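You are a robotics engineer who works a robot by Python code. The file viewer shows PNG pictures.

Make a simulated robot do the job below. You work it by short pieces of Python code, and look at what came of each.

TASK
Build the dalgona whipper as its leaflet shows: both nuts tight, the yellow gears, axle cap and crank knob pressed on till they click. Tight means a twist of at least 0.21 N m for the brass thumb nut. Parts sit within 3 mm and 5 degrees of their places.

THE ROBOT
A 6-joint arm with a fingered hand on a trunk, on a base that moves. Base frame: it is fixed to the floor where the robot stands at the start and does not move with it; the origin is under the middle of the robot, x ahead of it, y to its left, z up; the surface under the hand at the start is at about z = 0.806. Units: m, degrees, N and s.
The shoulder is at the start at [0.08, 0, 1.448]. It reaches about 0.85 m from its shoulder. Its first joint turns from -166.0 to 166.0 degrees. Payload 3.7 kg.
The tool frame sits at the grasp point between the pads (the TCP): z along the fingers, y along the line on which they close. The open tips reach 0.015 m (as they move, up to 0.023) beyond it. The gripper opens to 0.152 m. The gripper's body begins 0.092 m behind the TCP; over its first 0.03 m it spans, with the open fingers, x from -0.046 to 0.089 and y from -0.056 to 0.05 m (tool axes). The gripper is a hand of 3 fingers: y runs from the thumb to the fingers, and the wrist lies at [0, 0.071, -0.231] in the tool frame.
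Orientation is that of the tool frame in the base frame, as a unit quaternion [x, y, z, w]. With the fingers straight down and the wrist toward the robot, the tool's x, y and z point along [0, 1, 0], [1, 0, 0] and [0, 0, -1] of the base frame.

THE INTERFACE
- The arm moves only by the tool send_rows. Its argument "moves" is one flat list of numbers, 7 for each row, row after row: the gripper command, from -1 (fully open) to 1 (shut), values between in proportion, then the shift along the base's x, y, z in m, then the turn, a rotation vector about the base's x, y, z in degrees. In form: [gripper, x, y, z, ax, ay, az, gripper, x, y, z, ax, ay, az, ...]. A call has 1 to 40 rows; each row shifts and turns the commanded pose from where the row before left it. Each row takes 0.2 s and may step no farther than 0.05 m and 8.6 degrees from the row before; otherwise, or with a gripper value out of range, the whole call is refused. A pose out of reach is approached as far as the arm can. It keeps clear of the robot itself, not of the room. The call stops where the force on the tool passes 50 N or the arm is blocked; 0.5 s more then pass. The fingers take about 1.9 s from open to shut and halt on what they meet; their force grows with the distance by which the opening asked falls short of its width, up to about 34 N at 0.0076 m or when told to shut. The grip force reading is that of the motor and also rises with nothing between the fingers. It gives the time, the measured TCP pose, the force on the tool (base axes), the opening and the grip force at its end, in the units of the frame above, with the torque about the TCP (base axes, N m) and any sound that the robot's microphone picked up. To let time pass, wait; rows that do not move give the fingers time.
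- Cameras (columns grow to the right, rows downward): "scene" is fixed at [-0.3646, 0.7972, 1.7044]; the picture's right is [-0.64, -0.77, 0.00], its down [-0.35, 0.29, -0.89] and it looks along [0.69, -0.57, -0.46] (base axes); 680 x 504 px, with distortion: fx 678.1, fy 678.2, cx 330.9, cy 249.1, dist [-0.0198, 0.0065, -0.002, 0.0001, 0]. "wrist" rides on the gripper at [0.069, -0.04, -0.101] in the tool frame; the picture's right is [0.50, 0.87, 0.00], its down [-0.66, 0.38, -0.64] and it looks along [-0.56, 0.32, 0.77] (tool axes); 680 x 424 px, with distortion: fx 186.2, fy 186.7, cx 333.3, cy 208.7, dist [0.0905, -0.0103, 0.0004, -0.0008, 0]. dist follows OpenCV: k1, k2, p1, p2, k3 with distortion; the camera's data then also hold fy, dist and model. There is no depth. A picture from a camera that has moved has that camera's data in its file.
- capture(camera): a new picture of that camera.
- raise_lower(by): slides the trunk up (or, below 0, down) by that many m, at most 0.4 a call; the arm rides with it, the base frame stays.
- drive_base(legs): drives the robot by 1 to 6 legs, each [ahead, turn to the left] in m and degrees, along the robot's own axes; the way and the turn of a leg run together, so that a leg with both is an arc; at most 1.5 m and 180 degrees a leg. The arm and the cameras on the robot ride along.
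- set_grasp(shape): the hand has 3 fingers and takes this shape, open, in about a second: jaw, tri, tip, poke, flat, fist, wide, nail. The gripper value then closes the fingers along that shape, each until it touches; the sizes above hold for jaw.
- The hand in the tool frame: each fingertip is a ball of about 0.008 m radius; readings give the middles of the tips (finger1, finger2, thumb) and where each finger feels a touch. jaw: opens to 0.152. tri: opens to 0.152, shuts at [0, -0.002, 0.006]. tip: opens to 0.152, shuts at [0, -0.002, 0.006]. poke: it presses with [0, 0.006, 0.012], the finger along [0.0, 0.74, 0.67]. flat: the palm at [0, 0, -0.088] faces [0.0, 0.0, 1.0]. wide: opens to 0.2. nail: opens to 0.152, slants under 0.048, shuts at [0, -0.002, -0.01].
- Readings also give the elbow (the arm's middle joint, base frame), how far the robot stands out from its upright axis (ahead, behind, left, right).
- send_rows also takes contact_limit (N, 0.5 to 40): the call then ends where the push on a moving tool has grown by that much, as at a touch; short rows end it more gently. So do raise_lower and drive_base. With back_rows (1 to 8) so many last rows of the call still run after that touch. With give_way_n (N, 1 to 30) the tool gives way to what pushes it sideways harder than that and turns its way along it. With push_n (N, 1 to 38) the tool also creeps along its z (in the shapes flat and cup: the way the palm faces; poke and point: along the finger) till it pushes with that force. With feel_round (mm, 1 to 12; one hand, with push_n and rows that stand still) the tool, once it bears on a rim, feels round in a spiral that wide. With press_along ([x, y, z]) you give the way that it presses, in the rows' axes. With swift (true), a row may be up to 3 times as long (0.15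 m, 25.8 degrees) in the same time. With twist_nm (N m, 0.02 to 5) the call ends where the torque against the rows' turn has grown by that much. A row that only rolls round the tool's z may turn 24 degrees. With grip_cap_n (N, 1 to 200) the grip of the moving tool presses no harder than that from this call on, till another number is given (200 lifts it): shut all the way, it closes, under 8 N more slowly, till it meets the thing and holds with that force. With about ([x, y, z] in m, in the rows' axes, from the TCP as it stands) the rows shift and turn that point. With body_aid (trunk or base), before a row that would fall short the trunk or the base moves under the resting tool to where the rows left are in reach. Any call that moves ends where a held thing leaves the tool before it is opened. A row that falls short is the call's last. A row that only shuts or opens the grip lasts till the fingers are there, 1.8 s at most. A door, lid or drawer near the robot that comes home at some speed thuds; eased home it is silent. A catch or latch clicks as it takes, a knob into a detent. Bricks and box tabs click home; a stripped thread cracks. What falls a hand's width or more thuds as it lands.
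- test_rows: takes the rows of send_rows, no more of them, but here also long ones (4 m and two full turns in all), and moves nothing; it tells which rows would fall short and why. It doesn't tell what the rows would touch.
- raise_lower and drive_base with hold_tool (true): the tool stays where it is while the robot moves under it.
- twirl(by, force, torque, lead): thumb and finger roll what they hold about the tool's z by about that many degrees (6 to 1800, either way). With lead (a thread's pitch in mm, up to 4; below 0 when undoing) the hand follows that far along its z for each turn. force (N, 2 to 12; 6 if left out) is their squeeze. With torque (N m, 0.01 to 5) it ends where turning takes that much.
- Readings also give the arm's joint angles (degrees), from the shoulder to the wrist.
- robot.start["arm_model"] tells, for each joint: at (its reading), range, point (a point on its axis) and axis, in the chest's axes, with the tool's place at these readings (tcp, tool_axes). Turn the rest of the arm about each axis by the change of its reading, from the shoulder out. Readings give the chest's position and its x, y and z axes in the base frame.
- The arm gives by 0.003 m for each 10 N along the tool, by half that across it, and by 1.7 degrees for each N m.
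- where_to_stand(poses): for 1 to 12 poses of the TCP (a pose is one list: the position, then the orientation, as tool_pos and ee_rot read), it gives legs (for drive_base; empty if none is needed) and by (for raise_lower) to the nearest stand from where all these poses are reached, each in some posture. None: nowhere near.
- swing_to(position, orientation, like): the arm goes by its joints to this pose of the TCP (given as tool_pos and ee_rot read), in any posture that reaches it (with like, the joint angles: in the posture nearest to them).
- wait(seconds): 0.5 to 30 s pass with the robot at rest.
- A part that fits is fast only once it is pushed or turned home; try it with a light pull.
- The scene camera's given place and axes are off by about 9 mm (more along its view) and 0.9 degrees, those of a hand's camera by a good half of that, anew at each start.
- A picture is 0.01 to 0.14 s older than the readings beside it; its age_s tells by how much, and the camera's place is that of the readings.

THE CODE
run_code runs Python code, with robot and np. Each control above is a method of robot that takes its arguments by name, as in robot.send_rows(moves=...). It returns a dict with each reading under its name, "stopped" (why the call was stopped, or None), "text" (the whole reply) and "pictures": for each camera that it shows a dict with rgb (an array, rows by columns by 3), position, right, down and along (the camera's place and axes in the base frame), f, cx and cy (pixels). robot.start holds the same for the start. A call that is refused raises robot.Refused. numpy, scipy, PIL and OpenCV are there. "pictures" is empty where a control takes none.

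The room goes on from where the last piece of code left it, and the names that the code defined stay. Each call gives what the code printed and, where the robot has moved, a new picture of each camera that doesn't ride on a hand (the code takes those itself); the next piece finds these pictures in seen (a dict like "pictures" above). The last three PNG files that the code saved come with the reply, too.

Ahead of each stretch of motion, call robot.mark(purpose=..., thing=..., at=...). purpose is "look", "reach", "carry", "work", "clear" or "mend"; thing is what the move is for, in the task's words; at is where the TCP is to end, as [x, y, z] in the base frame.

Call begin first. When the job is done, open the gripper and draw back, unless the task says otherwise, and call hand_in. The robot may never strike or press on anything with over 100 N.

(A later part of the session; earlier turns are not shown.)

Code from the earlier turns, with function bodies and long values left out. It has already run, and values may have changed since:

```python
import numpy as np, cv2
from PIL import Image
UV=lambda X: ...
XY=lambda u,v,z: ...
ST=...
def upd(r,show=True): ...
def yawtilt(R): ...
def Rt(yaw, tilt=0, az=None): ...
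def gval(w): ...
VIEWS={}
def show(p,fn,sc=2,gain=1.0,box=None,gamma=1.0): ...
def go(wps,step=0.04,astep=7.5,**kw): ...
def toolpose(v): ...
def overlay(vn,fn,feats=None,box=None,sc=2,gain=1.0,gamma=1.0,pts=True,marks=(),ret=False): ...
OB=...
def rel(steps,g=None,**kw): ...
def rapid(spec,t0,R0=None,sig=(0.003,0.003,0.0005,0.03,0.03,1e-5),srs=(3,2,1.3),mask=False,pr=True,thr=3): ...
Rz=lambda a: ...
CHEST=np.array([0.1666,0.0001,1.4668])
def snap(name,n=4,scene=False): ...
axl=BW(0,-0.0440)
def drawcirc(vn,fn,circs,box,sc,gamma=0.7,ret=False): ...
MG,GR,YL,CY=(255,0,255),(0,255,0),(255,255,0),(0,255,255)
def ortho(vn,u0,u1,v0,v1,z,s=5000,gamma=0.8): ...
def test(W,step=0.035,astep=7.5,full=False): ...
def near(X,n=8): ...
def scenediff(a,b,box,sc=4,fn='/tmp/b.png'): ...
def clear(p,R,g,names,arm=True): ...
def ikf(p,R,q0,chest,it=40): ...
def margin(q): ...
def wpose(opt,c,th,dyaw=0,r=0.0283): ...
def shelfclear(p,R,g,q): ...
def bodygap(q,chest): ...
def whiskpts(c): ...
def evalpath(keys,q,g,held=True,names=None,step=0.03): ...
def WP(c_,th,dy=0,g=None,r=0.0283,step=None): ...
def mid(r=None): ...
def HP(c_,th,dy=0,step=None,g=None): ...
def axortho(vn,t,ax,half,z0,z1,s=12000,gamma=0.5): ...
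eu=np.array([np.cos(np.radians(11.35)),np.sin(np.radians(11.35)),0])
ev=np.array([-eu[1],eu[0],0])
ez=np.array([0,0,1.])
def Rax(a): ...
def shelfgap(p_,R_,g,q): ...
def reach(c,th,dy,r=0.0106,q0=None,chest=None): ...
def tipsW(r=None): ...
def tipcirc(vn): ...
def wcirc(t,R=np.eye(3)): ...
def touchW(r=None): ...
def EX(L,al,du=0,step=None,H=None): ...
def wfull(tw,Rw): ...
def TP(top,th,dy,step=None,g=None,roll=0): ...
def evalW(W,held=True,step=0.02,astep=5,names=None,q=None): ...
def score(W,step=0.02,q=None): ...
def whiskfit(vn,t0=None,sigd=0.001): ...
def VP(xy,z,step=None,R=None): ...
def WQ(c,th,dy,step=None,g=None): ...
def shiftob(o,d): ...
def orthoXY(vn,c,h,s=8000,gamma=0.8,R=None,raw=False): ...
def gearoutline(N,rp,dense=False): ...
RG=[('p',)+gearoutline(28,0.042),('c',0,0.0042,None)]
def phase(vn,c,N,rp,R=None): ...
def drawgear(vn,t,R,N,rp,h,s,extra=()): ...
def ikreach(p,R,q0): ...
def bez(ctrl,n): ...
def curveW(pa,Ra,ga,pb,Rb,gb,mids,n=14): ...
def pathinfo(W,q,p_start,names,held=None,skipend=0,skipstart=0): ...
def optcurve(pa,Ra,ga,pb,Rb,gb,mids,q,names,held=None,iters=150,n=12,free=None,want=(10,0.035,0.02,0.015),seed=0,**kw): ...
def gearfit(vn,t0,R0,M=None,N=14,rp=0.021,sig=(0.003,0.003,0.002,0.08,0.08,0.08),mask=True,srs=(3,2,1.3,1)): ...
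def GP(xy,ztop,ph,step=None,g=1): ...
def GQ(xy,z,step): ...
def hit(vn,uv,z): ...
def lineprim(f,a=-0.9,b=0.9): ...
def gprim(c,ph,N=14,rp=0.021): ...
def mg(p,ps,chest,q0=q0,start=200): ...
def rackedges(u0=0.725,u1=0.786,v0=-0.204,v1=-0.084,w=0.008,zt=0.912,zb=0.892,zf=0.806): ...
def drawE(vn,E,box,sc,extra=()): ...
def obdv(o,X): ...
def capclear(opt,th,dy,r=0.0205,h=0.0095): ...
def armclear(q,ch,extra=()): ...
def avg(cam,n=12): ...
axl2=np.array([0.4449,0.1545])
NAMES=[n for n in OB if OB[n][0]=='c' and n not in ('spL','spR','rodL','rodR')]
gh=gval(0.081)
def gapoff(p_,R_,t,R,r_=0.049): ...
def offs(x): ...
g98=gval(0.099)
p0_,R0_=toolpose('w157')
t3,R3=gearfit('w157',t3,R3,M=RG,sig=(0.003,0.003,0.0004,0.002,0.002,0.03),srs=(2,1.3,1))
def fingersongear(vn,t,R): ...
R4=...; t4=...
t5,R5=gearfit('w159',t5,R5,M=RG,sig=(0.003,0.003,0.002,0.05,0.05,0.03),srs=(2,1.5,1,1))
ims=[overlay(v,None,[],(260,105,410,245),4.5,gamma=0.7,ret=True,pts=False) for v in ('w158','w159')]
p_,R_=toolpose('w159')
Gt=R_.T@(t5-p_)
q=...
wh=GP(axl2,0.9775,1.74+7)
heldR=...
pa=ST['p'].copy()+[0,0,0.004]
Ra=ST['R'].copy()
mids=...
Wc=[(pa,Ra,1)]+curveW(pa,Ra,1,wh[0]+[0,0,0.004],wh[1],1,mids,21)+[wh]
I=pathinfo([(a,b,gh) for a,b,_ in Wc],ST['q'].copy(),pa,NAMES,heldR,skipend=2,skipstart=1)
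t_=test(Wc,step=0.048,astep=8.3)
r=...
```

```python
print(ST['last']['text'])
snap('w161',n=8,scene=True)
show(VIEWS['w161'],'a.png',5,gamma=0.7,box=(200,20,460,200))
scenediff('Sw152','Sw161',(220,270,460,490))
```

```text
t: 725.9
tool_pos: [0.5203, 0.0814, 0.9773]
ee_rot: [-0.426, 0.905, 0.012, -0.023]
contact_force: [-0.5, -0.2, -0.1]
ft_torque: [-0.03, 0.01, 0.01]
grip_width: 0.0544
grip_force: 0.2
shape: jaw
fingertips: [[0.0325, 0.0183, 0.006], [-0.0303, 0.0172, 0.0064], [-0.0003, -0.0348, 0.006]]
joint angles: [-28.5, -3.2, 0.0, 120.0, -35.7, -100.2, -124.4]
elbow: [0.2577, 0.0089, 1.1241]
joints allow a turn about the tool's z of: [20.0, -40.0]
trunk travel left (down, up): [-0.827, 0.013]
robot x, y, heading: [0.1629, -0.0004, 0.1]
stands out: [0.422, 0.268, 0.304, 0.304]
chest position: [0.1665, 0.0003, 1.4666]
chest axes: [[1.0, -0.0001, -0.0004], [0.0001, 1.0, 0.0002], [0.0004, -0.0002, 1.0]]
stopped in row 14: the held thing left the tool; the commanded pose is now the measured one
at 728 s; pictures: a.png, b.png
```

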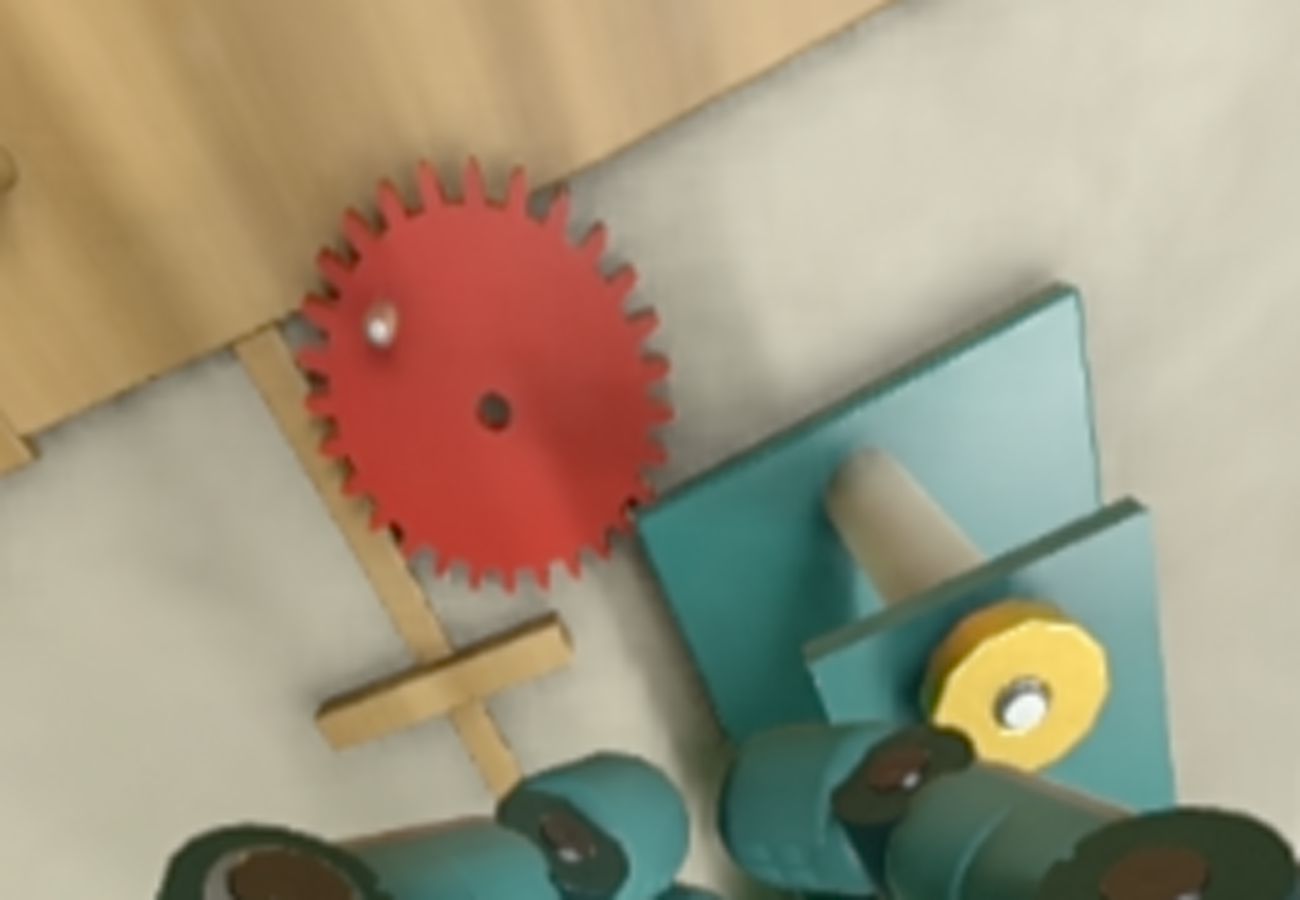

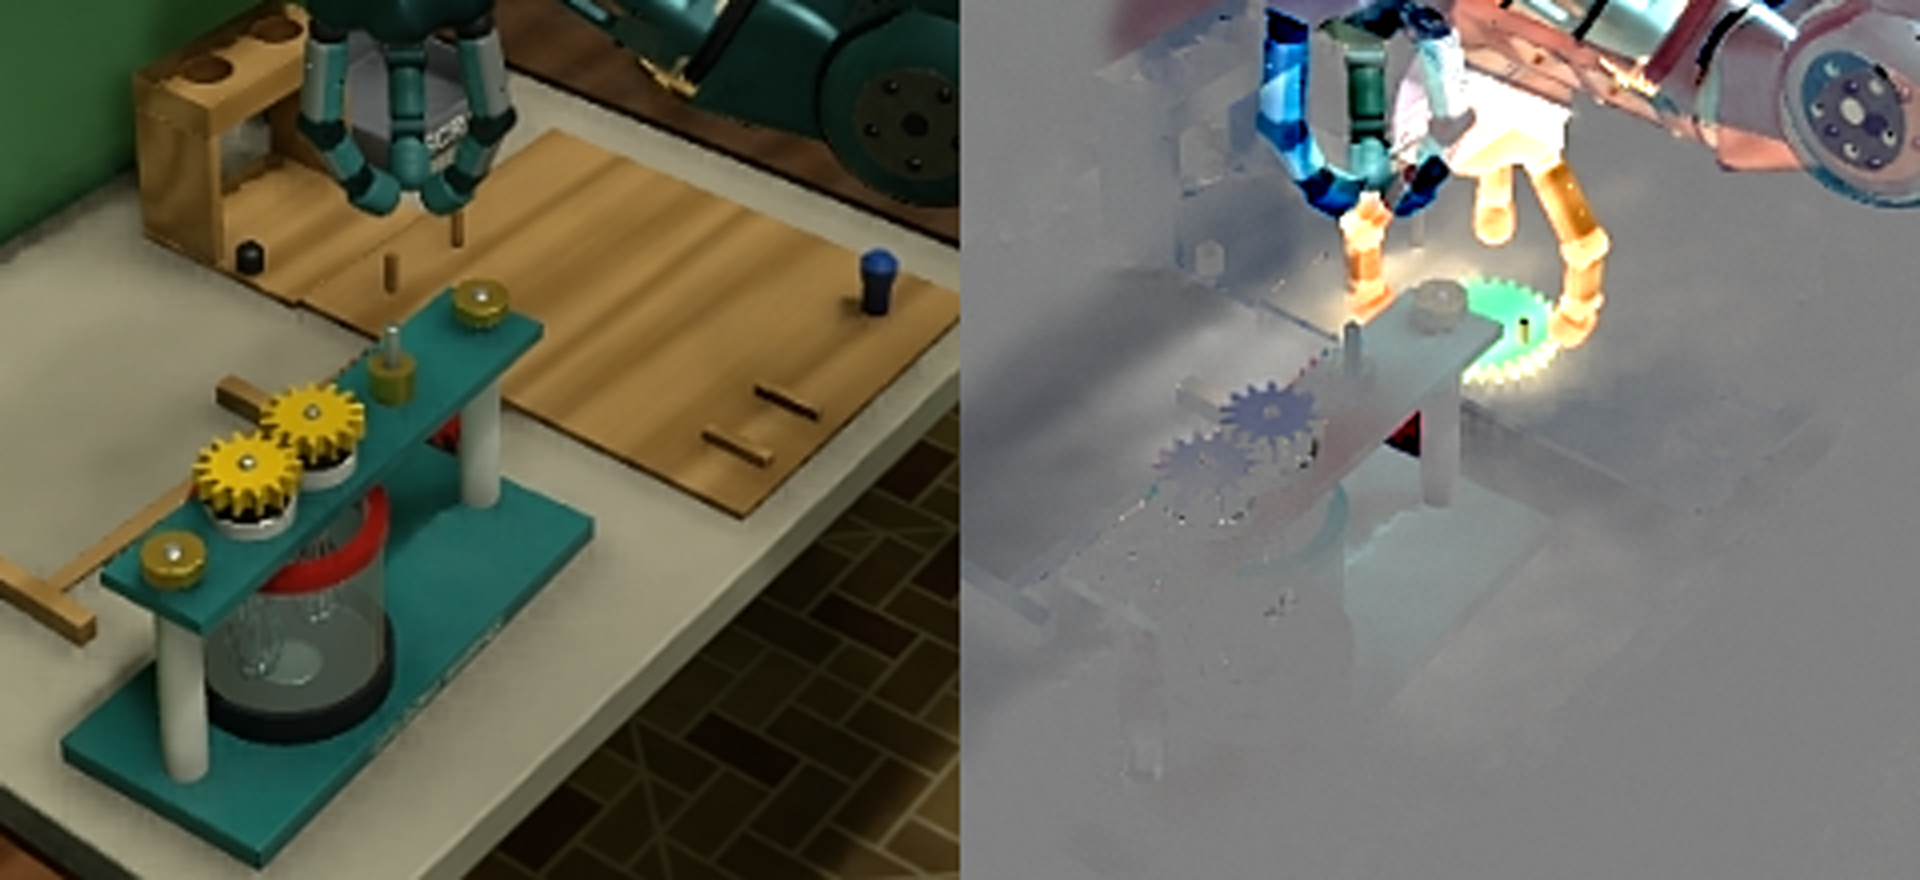

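```python
c_=hit('w161',(200+493/5-.5,20+411/5-.5),0.813);print(c_,UV(c_))
pn=hit('w161',(200+383/5-.5,20+321/5-.5),0.815);az_=np.degrees(np.arctan2(*(pn-c_)[[1,0]]));print(az_%360,np.linalg.norm((pn-c_)[:2]))
ph=phase('w161',c_,28,0.042);ph=ph+round((az_-ph)/(360/28))*360/28;print(ph%360)
RGp=RG+[('c',[0.028,0,0.014],0.0018,None)]
for ax in ((0,0,1),(-0.01,0.06,1),(-0.05,0.06,1)):
    tf,Rf=rapid({'w161':RG},c_,Rax(ax)@Rz(ph),sig=(0.003,0.003,0.003,0.08,0.08,0.03),srs=(2,1.5,1,1))
    tf,Rf=rapid({'w161':RG},tf,Rf,sig=(0.003,0.003,0.003,0.08,0.08,0.03),srs=(1.5,1,1));print(UV(tf),[round(Rf[:,2]@e,3) for e in (eu,ev)])
im=ortho('w161',0.48,0.68,-0.14,0.04,0.806,s=5000)
Image.fromarray(im).save('a.png')
im=orthoXY('w161',tf,0.055,8000,R=Rf);P=gearoutline(28,0.042,True)[0]
for x in P: cv2.circle(im,(int(round((0.055-x[1])*8000)),int(round((0.055-x[0])*8000))),1,(255,0,255),-1)
Image.fromarray(im).save('b.png')
```

```text
[0.5522 0.0519 0.813 ] [ 0.5516 -0.0578  0.813 ]
312.55430133792737 0.028262786705212886
310.6358887196619
fit [0.5521 0.0524 0.8121] axis [-0.0375  0.0803  0.9961] yaw -49.57 sd [ 0.24  0.28  1.54 24.13 25.23  4.05] [('w161', 'p', 193, 0.16), ('w161', 'c', 48, 0.19)]
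fit [0.5521 0.0524 0.8119] axis [-0.0437  0.0887  0.9951] yaw -49.62 sd [ 0.24  0.28  1.53 23.74 25.03  3.74] [('w161', 'p', 193, 0.17), ('w161', 'c', 48, 0.17)]
[ 0.5516 -0.0573  0.8119] [np.float64(-0.025), np.float64(0.096)]
fit [0.5521 0.0524 0.8122] axis [-0.0395  0.0876  0.9954] yaw -49.59 sd [ 0.24  0.28  1.54 23.72 24.94  3.7 ] [('w161', 'p', 193, 0.17), ('w161', 'c', 48, 0.18)]
fit [0.5521 0.0524 0.812 ] axis [-0.044   0.0899  0.995 ] yaw -49.62 sd [ 0.24  0.28  1.53 23.68 24.97  3.72] [('w161', 'p', 193, 0.17), ('w161', 'c', 48, 0.17)]
[ 0.5516 -0.0573  0.812 ] [np.float64(-0.025), np.float64(0.097)]
fit [0.5521 0.0524 0.8122] axis [-0.0442  0.088   0.9951] yaw -49.62 sd [ 0.24  0.28  1.54 23.73 25.04  3.9 ] [('w161', 'p', 193, 0.16), ('w161', 'c', 48, 0.18)]
fit [0.5521 0.0524 0.812 ] axis [-0.0446  0.09    0.9949] yaw -49.63 sd [ 0.24  0.28  1.53 23.68 24.98  3.74] [('w161', 'p', 193, 0.16), ('w161', 'c', 48, 0.17)]
[ 0.5516 -0.0573  0.812 ] [np.float64(-0.026), np.float64(0.097)]
at 728 s; pictures: a.png, b.png
```

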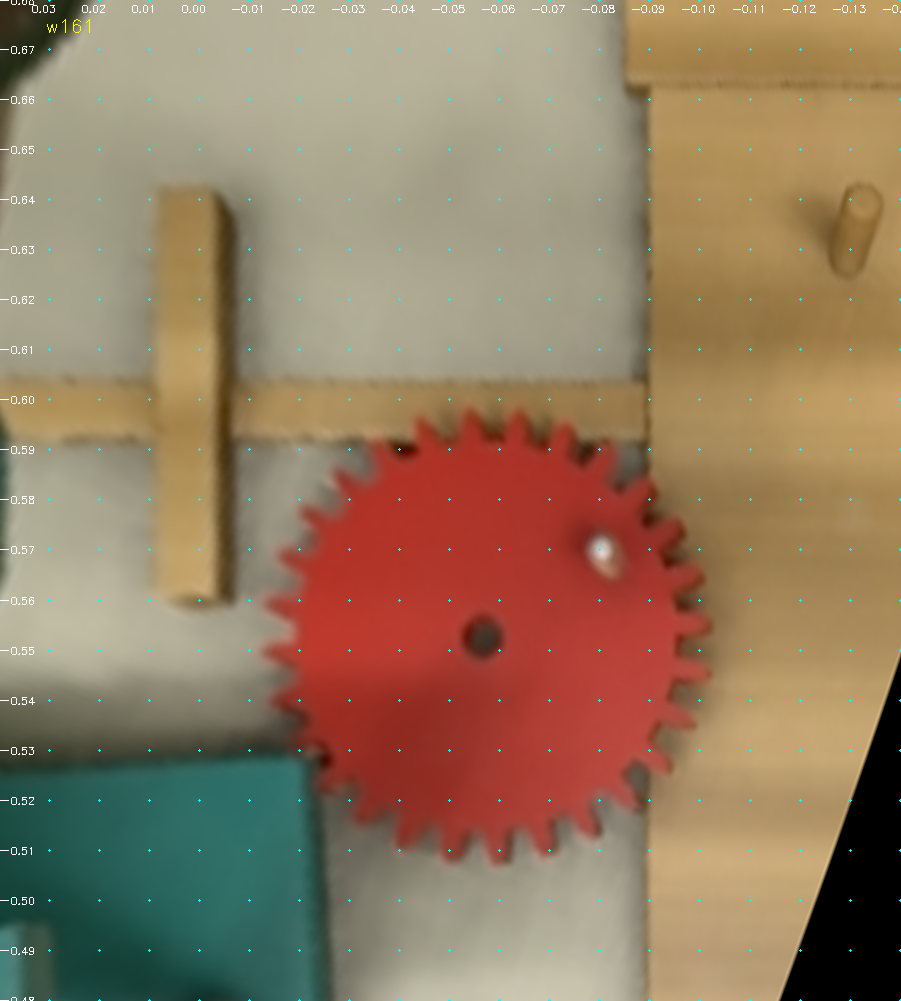

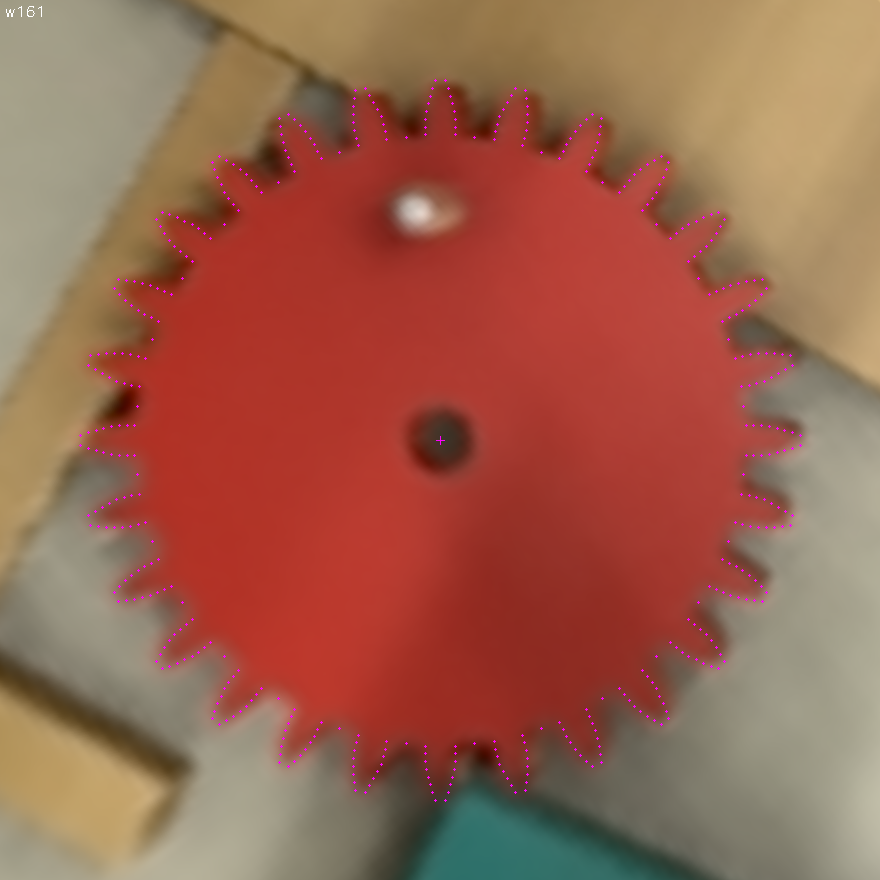

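```python
tf=tf+[0,0,0.0012];Rf=Rax(Rf[:,2]*0.85+0.15*ez)@Rz(-49.6)
pinB=tf+Rf@np.array([0.028,0,0]);print(pinB,UV(pinB))
# the block
BL=[('l',(-0.041,0.007,0),(0.041,0.007,0)),('l',(-0.041,-0.007,0),(0.041,-0.007,0)),('l',(0.0415,-0.006,0),(0.0415,0.006,0)),('l',(-0.0415,-0.006,0),(-0.0415,0.006,0))]
vs=near(XY(0.60,0,0.815),14);print(vs)
ims=[ortho(v,0.54,0.66,-0.03,0.03,0.8147,s=3600) for v in vs[:6]]
Image.fromarray(np.hstack(ims)).save('a.png')
def chk(p,R,q0):
    q,e=ikf(np.array(p),R,q0.copy(),CHEST);return q,(round(float(margin(q))) if e<0.05 else -99,round(float(bodygap(q,CHEST)),3),shelfgap(np.array(p),R,0.9,q)[0])
q=ST['q'].copy()
for ps in (140,150,160,170,180):
    q,o=chk(pinB+Rf[:,2]*0.0165,Rax(Rf[:,2])@Rt(ps),q);print('pin',ps,o)
q=ST['q'].copy()
for ps in (140,120,100,80,70,60,50,40):
    q,o=chk(XY(0.572,-0.011,0.85),Rt(ps),q);print('set',ps,o)
q=ST['q'].copy()
for ps in (130,140,150,160,170):
    q,o=chk(XY(0.598,0,0.826),Rt(ps),q);print('rim',ps,o)
```

```text
[0.5702 0.0312 0.8155] [ 0.5652 -0.0817  0.8155]
['w39', 'w38', 'w37', 'w17', 'w16', 'w36', 'w97', 'w98', 'w153', 'w156', 'w157', 'w55', 'w58', 'w155']
pin 140 (50, 0.107, 0.0967)
pin 150 (53, 0.097, 0.1051)
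pin 160 (41, 0.089, 0.1124)
pin 170 (27, 0.083, 0.1187)
pin 180 (10, 0.079, 0.1226)
set 140 (40, 0.121, 0.0747)
set 120 (27, 0.142, 0.0545)
set 100 (16, 0.165, 0.0336)
set 80 (7, 0.187, 0.0169)
set 70 (3, 0.197, 0.0119)
set 60 (0, 0.207, 0.0096)
set 50 (-2, 0.215, 0.0098)
set 40 (-4, 0.221, 0.0113)
rim 130 (39, 0.162, 0.0551)
rim 140 (45, 0.152, 0.063)
rim 150 (51, 0.142, 0.0705)
rim 160 (52, 0.133, 0.0772)
rim 170 (39, 0.127, 0.0829)
at 728 s; pictures: a.png
```

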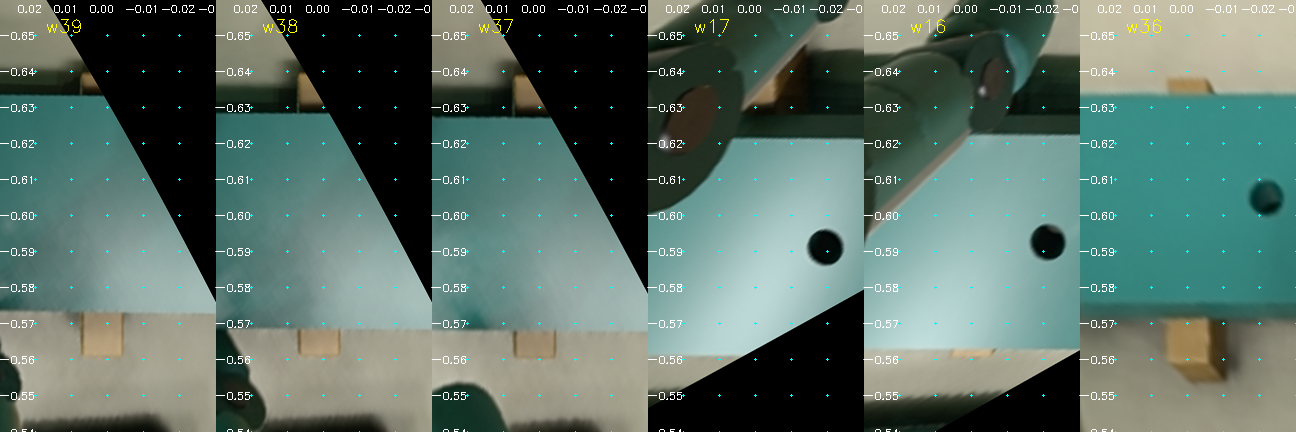

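```python
OB['blkR']=('b',0.560,0.640,-0.0045,0.007,0.8147)
OB['rg']=('c',tf[0],tf[1],0.045,0.817);OB['pin']=('c',pinB[0],pinB[1],0.003,0.830)
for nm,(x_,y_) in (('cornerB',(0.4905,0.0775)),('cornerF',(0.4435,0.065))): OB[nm]=('c',x_,y_,0.004,0.924)
NAMES=[n for n in OB if OB[n][0]=='c' and n not in ('spL','spR','rodL','rodR')]
g18=gval(0.018);axp=Rf[:,2].copy()
pa=ST['p'].copy();Ra=ST['R'].copy();pb=pinB+axp*0.038;Rb=Rax(axp)@Rt(170)
mids=optcurve(pa,Ra,g18,pb,Rb,g18,[[0.55,0.055,0.96,0.3,0,0,0],[0.568,0.036,0.90,0.9,0,0,0]],ST['q'].copy(),NAMES,free=[1,1,1,1,0,0,0],iters=80,skipend=1,want=(8,0.035,0.02,0.018))
Wc=curveW(pa,Ra,g18,pb,Rb,g18,mids,9)
I=pathinfo(Wc,ST['q'].copy(),pa,NAMES,skipend=1);print({k:v for k,v in I.items() if k!='q'})
t_=test(Wc,step=0.048,astep=8.3)
if 'every row' in t_ and I['ob'][0]>0.011:
    robot.mark(purpose='mend',thing='red gear',at=[float(x) for x in pb])
    r=go(Wc,step=0.048,astep=8.3)
    snap('w162',n=6,scene=True)
    tg,Rg_=rapid({'w162':RG,'w161':RG},tf,Rf,sig=(0.003,0.003,0.003,0.05,0.05,0.03),srs=(2.5,1.5,1,1),mask=True);print(UV(tg),[round(Rg_[:,2]@e,3) for e in (eu,ev)])
    tg,Rg_=rapid({'w162':RG},tg,Rg_,sig=(0.003,0.003,0.001,0.02,0.02,0.03),srs=(1.5,1,1),mask=True);print(UV(tg),[round(Rg_[:,2]@e,3) for e in (eu,ev)])
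    pb_=tg+Rg_@[0.028,0,0];print('pin base',pb_,'in tool',ST['R'].T@(pb_-ST['p']))
    drawcirc('w162','a.png',[(pb_,0.003,MG,Rg_),(pb_+0.012*Rg_[:,2],0.003,MG,Rg_),(tg,0.045,GR,Rg_),(tg,0.0042,GR,Rg_)],(240,100,440,260),6,gamma=0.7)
```

```text
cost 0.166 {'m': 17.8, 'body': 0.074, 'shelf': 0.066, 'ob': (0.0221, 'pin', 10), 'L': 0.142, 'dq': 4.7, 'J': 49} [ -15.   -7.   95.  -25.  -51. -148.] iters 80
{'m': 18.9, 'body': 0.074, 'shelf': 0.067, 'ob': (0.0253, 'cornerB', 2), 'L': 0.142, 'dq': 6.3, 'J': 49}
9 rows: every row is in reach
fingertips at the last pose, as now bent (base frame): [[0.56, 0.022, 0.849], [0.565, 0.045, 0.847], [0.576, 0.032, 0.849]]
t 730.0 p [0.5682 0.0328 0.8523] yaw 170.26 tilt 4.87 F [0.2, -0.4, 0.5] T [0.01, 0.03, -0.01] w 0.0166 gf 0.0 q [-14.5, -7.3, 0.0, 95.1, -24.7, -51.3, -148.1] STOP: None
   > joints allow a turn about the tool's z of: [110.0, -10.0]
fit [0.552  0.0523 0.8137] axis [-0.0315  0.0851  0.9959] yaw -49.40 sd [0.09 0.12 0.26 8.35 9.64 2.45] [('w162', 'p', 95, 0.39), ('w162', 'c', 8, 0.18), ('w161', 'p', 192, 0.2), ('w161', 'c', 48, 0.18)]
[ 0.5515 -0.0574  0.8137] [np.float64(-0.014), np.float64(0.09)]
fit [0.5524 0.0527 0.8138] axis [-0.0367  0.0835  0.9958] yaw -49.61 sd [0.23 0.4  0.73 8.19 9.79 3.29] [('w162', 'p', 93, 0.24), ('w162', 'c', 9, 0.14)]
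[ 0.552  -0.057   0.8138] [np.float64(-0.02), np.float64(0.089)]
pin base [0.5705 0.0315 0.8162] in tool [-0.0009 -0.0011  0.0363]
at 730 s; pictures: scene, a.png
```

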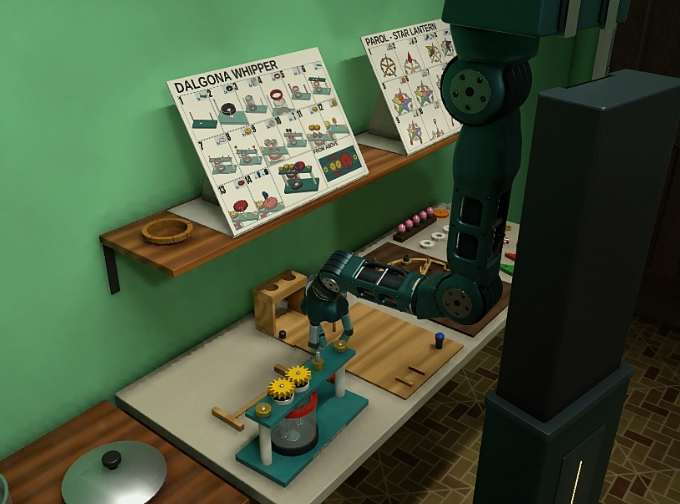

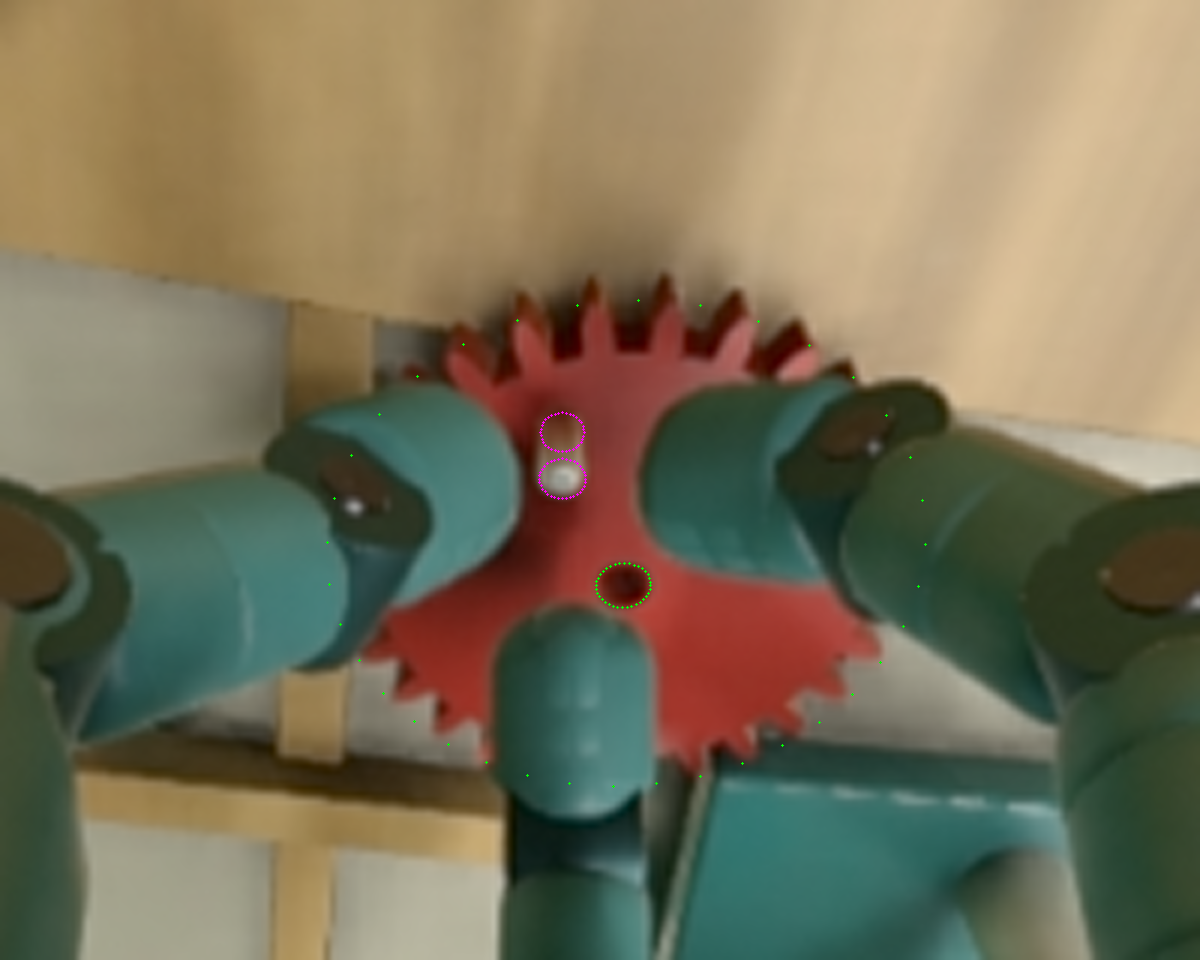

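```python
import inspect
p=snap('w163',scene=True)
print(list(VIEWS.keys())[-5:])
```

```text
['Sw161', 'w162', 'Sw162', 'w163', 'Sw163']
at 730 s; pictures: none, as the robot has not moved
```

```python
print(RG, tg, Rg_, pb_)
t1,R1=gearfit('w163',tg,Rg_,M=RG,sig=(0.002,0.002,0.001,0.03,0.03,0.05))
p_,R_=toolpose('w163')
for s in (1,-1):
    print(t1+R1@np.array([0.028,0,0]))
print('pin in tool',R_.T@(t1+R1@np.array([0.028,0,0])-p_))
show(VIEWS['w163'],'a.png',2,gamma=0.8)
show(VIEWS['Sw163'],'b.png',2,gamma=0.8)
print(NAMES)
```

```text
[ 0.0407, -0.0076,  0.    ],
       [ 0.0422, -0.0083,  0.    ],
       [ 0.0384, -0.0106,  0.    ],
       [ 0.04  , -0.0109,  0.    ],
       [ 0.0416, -0.0108,  0.    ],
       [ 0.0379, -0.0043,  0.    ]]), array([[ 0.9998, -0.0179,  0.    ],
       [ 0.9701, -0.2425,  0.    ],
       [ 0.9701, -0.2425,  0.    ],
       [ 0.9998,  0.0179,  0.    ],
       [ 0.9701,  0.2425,  0.    ],
       [ 0.9701,  0.2425,  0.    ],
       [-0.112 ,  0.9937,  0.    ],
       [ 0.9787,  0.2051,  0.    ],
       [ 0.9998, -0.0206,  0.    ],
       [ 0.9998, -0.0206,  0.    ],
       [ 0.9708,  0.2399,  0.    ],
       [ 0.8918,  0.4523,  0.    ],
       [ 0.8918,  0.4523,  0.    ],
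       [-0.3303,  0.9439,  0.    ],
       [ 0.9086,  0.4177,  0.    ],
       [ 0.9793,  0.2024,  0.    ],
       [ 0.9793,  0.2024,  0.    ],
       [ 0.8931,  0.4499,  0.    ],
       [ 0.7688,  0.6394,  0.    ],
       [ 0.7688,  0.6394,  0.    ],
       [-0.532 ,  0.8467,  0.    ],
       [ 0.7928,  0.6094,  0.    ],
       [ 0.9097,  0.4153,  0.    ],
       [ 0.9097,  0.4153,  0.    ],
       [ 0.7706,  0.6373,  0.    ],
       [ 0.6073,  0.7945,  0.    ],
       [ 0.6073,  0.7945,  0.    ],
       [-0.7071,  0.7071,  0.    ],
       [ 0.6373,  0.7706,  0.    ],
       [ 0.7945,  0.6073,  0.    ],
       [ 0.7945,  0.6073,  0.    ],
       [ 0.6094,  0.7928,  0.    ],
       [ 0.4153,  0.9097,  0.    ],
       [ 0.4153,  0.9097,  0.    ],
       [-0.8467,  0.532 ,  0.    ],
       [ 0.4499,  0.8931,  0.    ],
       [ 0.6394,  0.7688,  0.    ],
       [ 0.6394,  0.7688,  0.    ],
       [ 0.4177,  0.9086,  0.    ],
       [ 0.2024,  0.9793,  0.    ],
       [ 0.2024,  0.9793,  0.    ],
       [-0.9439,  0.3303,  0.    ],
       [ 0.2399,  0.9708,  0.    ],
       [ 0.4523,  0.8918,  0.    ],
       [ 0.4523,  0.8918,  0.    ],
       [ 0.2051,  0.9787,  0.    ],
       [-0.0206,  0.9998,  0.    ],
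       [-0.0206,  0.9998,  0.    ],
       [-0.9937,  0.112 ,  0.    ],
       [ 0.0179,  0.9998,  0.    ],
       [ 0.2425,  0.9701,  0.    ],
       [ 0.2425,  0.9701,  0.    ],
       [-0.0179,  0.9998,  0.    ],
       [-0.2425,  0.9701,  0.    ],
       [-0.2425,  0.9701,  0.    ],
       [-0.9937, -0.112 ,  0.    ],
       [-0.2051,  0.9787,  0.    ],
       [ 0.0206,  0.9998,  0.    ],
       [ 0.0206,  0.9998,  0.    ],
       [-0.2399,  0.9708,  0.    ],
       [-0.4523,  0.8918,  0.    ],
       [-0.4523,  0.8918,  0.    ],
       [-0.9439, -0.3303,  0.    ],
       [-0.4177,  0.9086,  0.    ],
       [-0.2024,  0.9793,  0.    ],
       [-0.2024,  0.9793,  0.    ],
       [-0.4499,  0.8931,  0.    ],
       [-0.6394,  0.7688,  0.    ],
       [-0.6394,  0.7688,  0.    ],
       [-0.8467, -0.532 ,  0.    ],
       [-0.6094,  0.7928,  0.    ],
       [-0.4153,  0.9097,  0.    ],
       [-0.4153,  0.9097,  0.    ],
       [-0.6373,  0.7706,  0.    ],
       [-0.7945,  0.6073,  0.    ],
       [-0.7945,  0.6073,  0.    ],
       [-0.7071, -0.7071,  0.    ],
       [-0.7706,  0.6373,  0.    ],
       [-0.6073,  0.7945,  0.    ],
       [-0.6073,  0.7945,  0.    ],
       [-0.7928,  0.6094,  0.    ],
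       [-0.9097,  0.4153,  0.    ],
       [-0.9097,  0.4153,  0.    ],
       [-0.532 , -0.8467,  0.    ],
       [-0.8931,  0.4499,  0.    ],
       [-0.7688,  0.6394,  0.    ],
       [-0.7688,  0.6394,  0.    ],
       [-0.9086,  0.4177,  0.    ],
       [-0.9793,  0.2024,  0.    ],
       [-0.9793,  0.2024,  0.    ],
       [-0.3303, -0.9439,  0.    ],
       [-0.9708,  0.2399,  0.    ],
       [-0.8918,  0.4523,  0.    ],
       [-0.8918,  0.4523,  0.    ],
       [-0.9787,  0.2051,  0.    ],
       [-0.9998, -0.0206,  0.    ],
       [-0.9998, -0.0206,  0.    ],
       [-0.112 , -0.9937,  0.    ],
       [-0.9998,  0.0179,  0.    ],
       [-0.9701,  0.2425,  0.    ],
       [-0.9701,  0.2425,  0.    ],
       [-0.9998, -0.0179,  0.    ],
       [-0.9701, -0.2425,  0.    ],
       [-0.9701, -0.2425,  0.    ],
       [ 0.112 , -0.9937,  0.    ],
       [-0.9787, -0.2051,  0.    ],
       [-0.9998,  0.0206,  0.    ],
       [-0.9998,  0.0206,  0.    ],
       [-0.9708, -0.2399,  0.    ],
       [-0.8918, -0.4523,  0.    ],
       [-0.8918, -0.4523,  0.    ],
       [ 0.3303, -0.9439,  0.    ],
       [-0.9086, -0.4177,  0.    ],
       [-0.9793, -0.2024,  0.    ],
       [-0.9793, -0.2024,  0.    ],
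       [-0.8931, -0.4499,  0.    ],
       [-0.7688, -0.6394,  0.    ],
       [-0.7688, -0.6394,  0.    ],
       [ 0.532 , -0.8467,  0.    ],
       [-0.7928, -0.6094,  0.    ],
       [-0.9097, -0.4153,  0.    ],
       [-0.9097, -0.4153,  0.    ],
       [-0.7706, -0.6373,  0.    ],
       [-0.6073, -0.7945,  0.    ],
       [-0.6073, -0.7945,  0.    ],
       [ 0.7071, -0.7071,  0.    ],
       [-0.6373, -0.7706,  0.    ],
       [-0.7945, -0.6073,  0.    ],
       [-0.7945, -0.6073,  0.    ],
       [-0.6094, -0.7928,  0.    ],
       [-0.4153, -0.9097,  0.    ],
       [-0.4153, -0.9097,  0.    ],
       [ 0.8467, -0.532 ,  0.    ],
       [-0.4499, -0.8931,  0.    ],
       [-0.6394, -0.7688,  0.    ],
       [-0.6394, -0.7688,  0.    ],
       [-0.4177, -0.9086,  0.    ],
       [-0.2024, -0.9793,  0.    ],
       [-0.2024, -0.9793,  0.    ],
       [ 0.9439, -0.3303,  0.    ],
       [-0.2399, -0.9708,  0.    ],
       [-0.4523, -0.8918,  0.    ],
       [-0.4523, -0.8918,  0.    ],
       [-0.2051, -0.9787,  0.    ],
       [ 0.0206, -0.9998,  0.    ],
       [ 0.0206, -0.9998,  0.    ],
       [ 0.9937, -0.112 ,  0.    ],
       [-0.0179, -0.9998,  0.    ],
       [-0.2425, -0.9701,  0.    ],
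       [-0.2425, -0.9701,  0.    ],
       [ 0.0179, -0.9998,  0.    ],
       [ 0.2425, -0.9701,  0.    ],
       [ 0.2425, -0.9701,  0.    ],
       [ 0.9937,  0.112 ,  0.    ],
       [ 0.2051, -0.9787,  0.    ],
       [-0.0206, -0.9998,  0.    ],
       [-0.0206, -0.9998,  0.    ],
       [ 0.2399, -0.9708,  0.    ],
       [ 0.4523, -0.8918,  0.    ],
       [ 0.4523, -0.8918,  0.    ],
       [ 0.9439,  0.3303,  0.    ],
       [ 0.4177, -0.9086,  0.    ],
       [ 0.2024, -0.9793,  0.    ],
       [ 0.2024, -0.9793,  0.    ],
       [ 0.4499, -0.8931,  0.    ],
       [ 0.6394, -0.7688,  0.    ],
       [ 0.6394, -0.7688,  0.    ],
       [ 0.8467,  0.532 ,  0.    ],
       [ 0.6094, -0.7928,  0.    ],
       [ 0.4153, -0.9097,  0.    ],
       [ 0.4153, -0.9097,  0.    ],
       [ 0.6373, -0.7706,  0.    ],
       [ 0.7945, -0.6073,  0.    ],
       [ 0.7945, -0.6073,  0.    ],
       [ 0.7071,  0.7071,  0.    ],
       [ 0.7706, -0.6373,  0.    ],
       [ 0.6073, -0.7945,  0.    ],
       [ 0.6073, -0.7945,  0.    ],
       [ 0.7928, -0.6094,  0.    ],
       [ 0.9097, -0.4153,  0.    ],
       [ 0.9097, -0.4153,  0.    ],
       [ 0.532 ,  0.8467,  0.    ],
       [ 0.8931, -0.4499,  0.    ],
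       [ 0.7688, -0.6394,  0.    ],
       [ 0.7688, -0.6394,  0.    ],
       [ 0.9086, -0.4177,  0.    ],
       [ 0.9793, -0.2024,  0.    ],
       [ 0.9793, -0.2024,  0.    ],
       [ 0.3303,  0.9439,  0.    ],
       [ 0.9708, -0.2399,  0.    ],
       [ 0.8918, -0.4523,  0.    ],
       [ 0.8918, -0.4523,  0.    ],
       [ 0.9787, -0.2051,  0.    ],
       [ 0.9998,  0.0206,  0.    ],
       [ 0.9998,  0.0206,  0.    ],
       [ 0.112 ,  0.9937,  0.    ]])), ('c', 0, 0.0042, None)] [0.5524 0.0527 0.8138] [[ 0.6455  0.7629 -0.0367]
 [-0.7588  0.646   0.0835]
 [ 0.0874 -0.0261  0.9958]] [0.5705 0.0315 0.8162]
fit [0.5524 0.0529 0.8138] axis [-0.0423  0.0828  0.9957] yaw -49.76 sd [ 0.23  0.4   0.73  8.61 10.67  3.31] [('w163', 'p', 93, 0.26), ('w163', 'c', 9, 0.15)]
   in tool [-0.0189  0.0203  0.0364] [-0.004   0.0078 -1.    ]
[0.5704 0.0316 0.8164]
[0.5704 0.0316 0.8164]
pin in tool [-0.0009 -0.0011  0.0361]
['knob', 'holder', 'cap', 'glass', 'peg1', 'peg2', 'br0', 'br1', 'br2', 'br3', 'br4', 'br5', 'br6', 'br7', 'br8', 'br9', 'br10', 'br11', 'axle', 'nutR', 'nutL', 'bushA', 'bushB', 'whB', 'whBs', 'whA', 'whAs', 'gA', 'gB', 'asp', 'rg', 'pin', 'cornerB', 'cornerF']
at 730 s; pictures: a.png, b.png
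```

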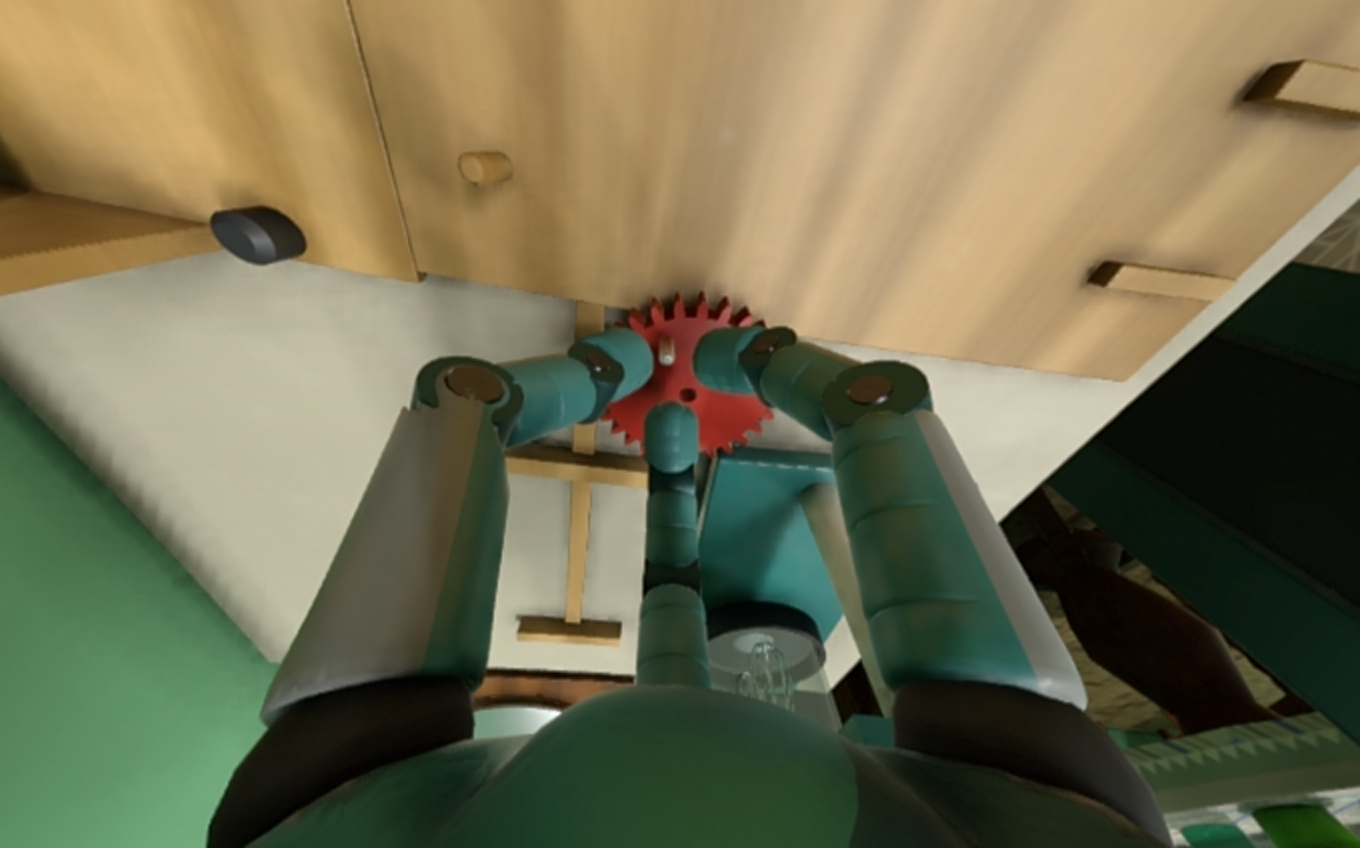

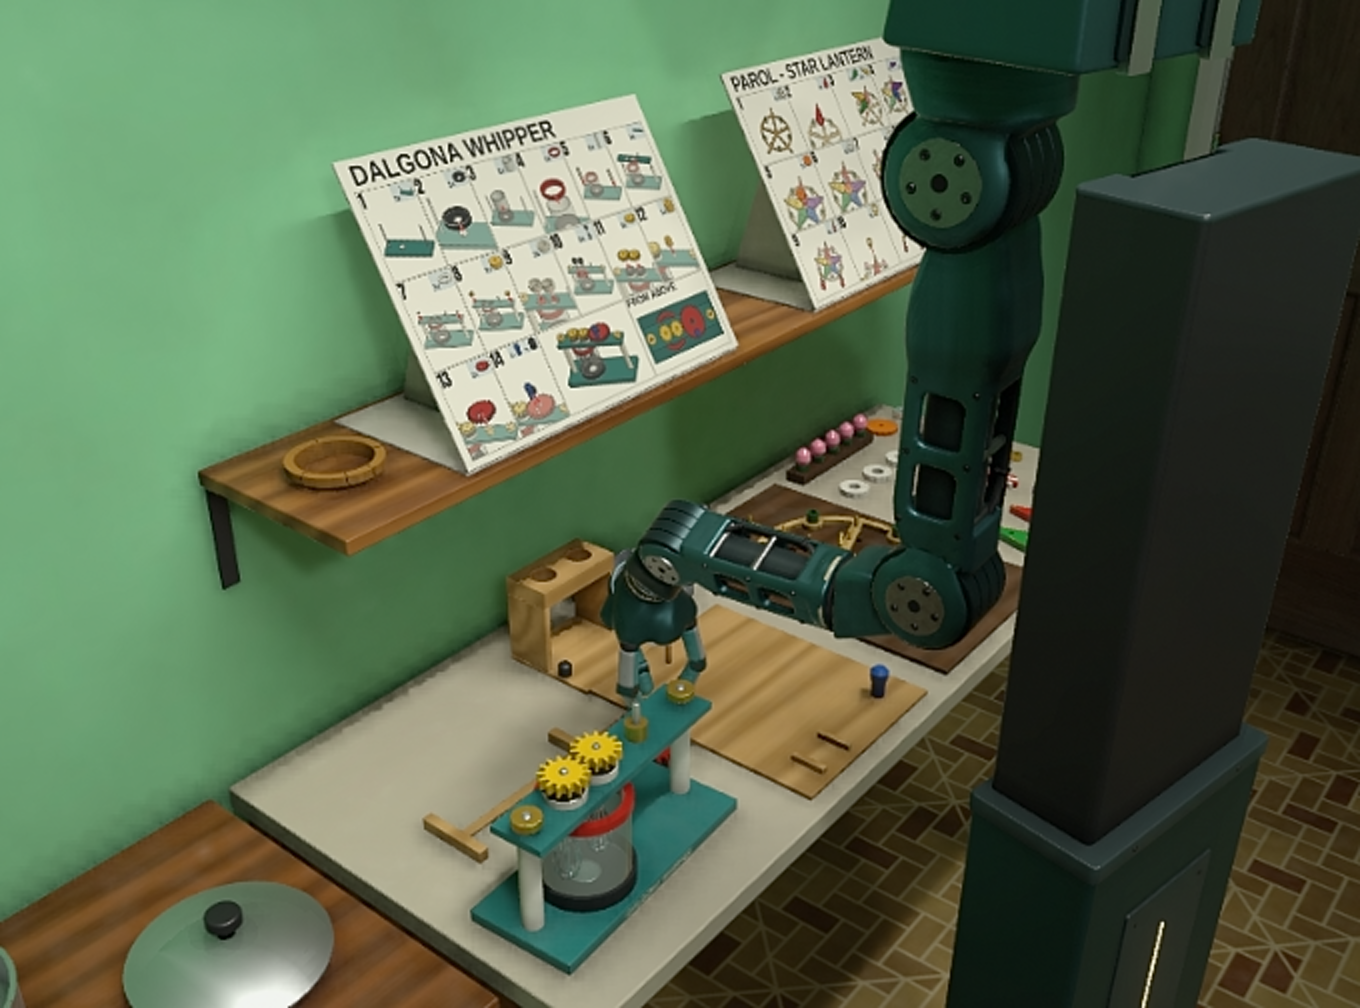

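```python
ax_=R1[:,2];pb_=t1+R1@np.array([0.028,0,0])
robot.mark(purpose='mend',thing='red gear',at=(pb_+0.0163*ax_).round(4).tolist())
d0=(pb_+0.0205*ax_)-p_
print(d0)
steps=[list(d0*0.55),list(d0*0.45)]+[list(-0.001*ax_)]*6
r=rel(steps,contact_limit=2.0)
snap('w164')
t1b,R1b=gearfit('w164',t1,R1,M=RG,sig=(0.002,0.002,0.001,0.03,0.03,0.05))
p_,R_=toolpose('w164');print('pin in tool',R_.T@(t1b+R1b@np.array([0.028,0,0])-p_), R_.T@(pb_-p_))
show(VIEWS['w164'],'a.png',6,box=(270,120,410,240),gamma=0.8)
```

```text
[ 0.0016 -0.0004 -0.0156]
t 732.1 p [0.5712 0.0331 0.8326] yaw 170.26 tilt 4.98 F [0.5, -0.4, 0.6] T [-0.02, 0.01, 0.02] w 0.0166 gf 0.0 q [-14.3, -6.1, 0.0, 89.5, -26.3, -47.2, -145.7] STOP: None
   > joints allow a turn about the tool's z of: [140.0, -10.0]
fit [0.5531 0.0532 0.8137] axis [-0.0429  0.0851  0.9954] yaw -49.45 sd [0.26 0.44 0.7  9.38 8.18 4.06] [('w164', 'p', 82, 0.23), ('w164', 'c', 8, 0.07)]
   in tool [-0.0176  0.0221  0.0168] [-0.0065  0.0073 -1.    ]
pin in tool [0.0003 0.0006 0.0165] [0.0009 0.0013 0.0164]
at 732 s; pictures: scene, a.png
```

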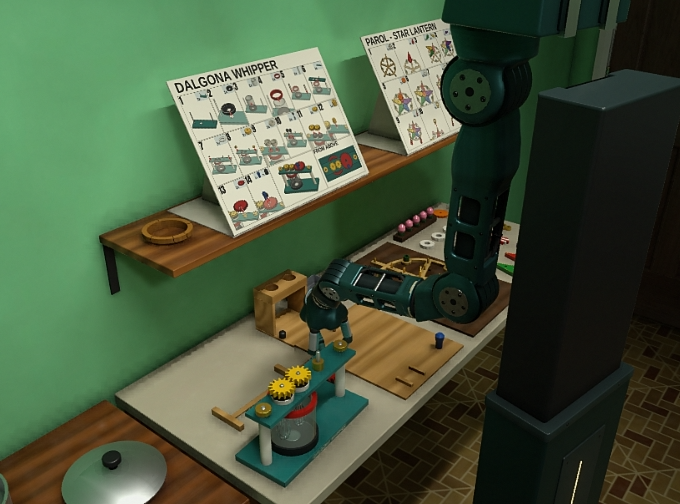

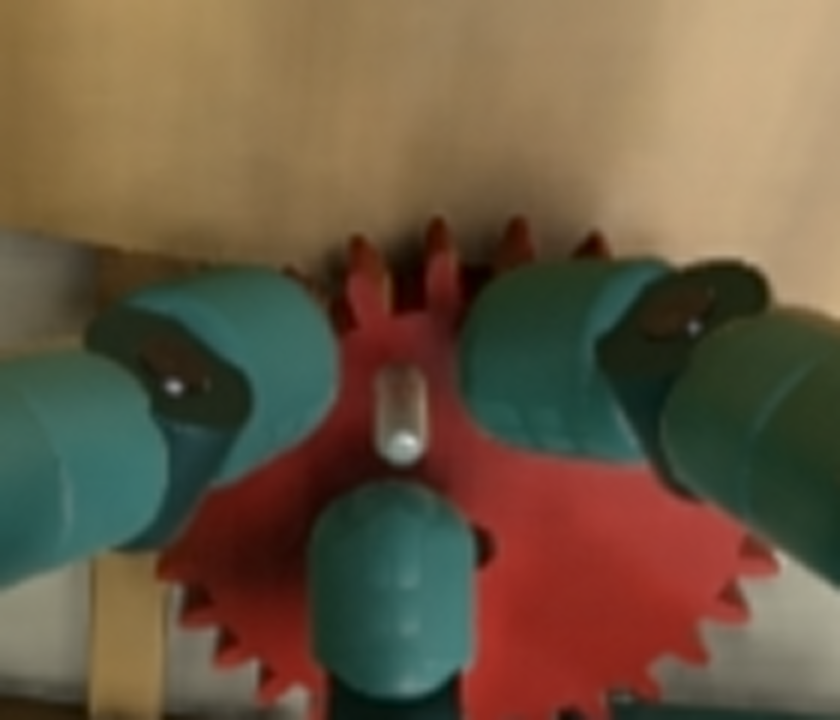

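```python
r=rel([list(-0.0007*ax_)]*4,contact_limit=1.5)
print(r.get('touch'))
snap('w165');p_,R_=toolpose('w165');print('pin in tool', R_.T@(pb_-p_))
```

```text
t 733.2 p [0.5712 0.0333 0.8322] yaw 170.26 tilt 4.95 F [-0.1, -0.9, 0.9] T [0.02, 0.03, 0.03] w 0.0167 gf 0.1 q [-14.3, -6.1, 0.0, 89.4, -26.3, -47.1, -145.7] STOP: stopped in row 3: the force on the tool changed by as much as was asked; the commanded pose now lies on the row's line, as far along as the tool got
   > joints allow a turn about the tool's z of: [150.0, -10.0]
   > stopped in row 3: the force on the tool changed by as much as was asked; the commanded pose now lies on the row's line, as far along as the tool got
None
pin in tool [0.001  0.0012 0.0159]
at 733 s; pictures: scene
```

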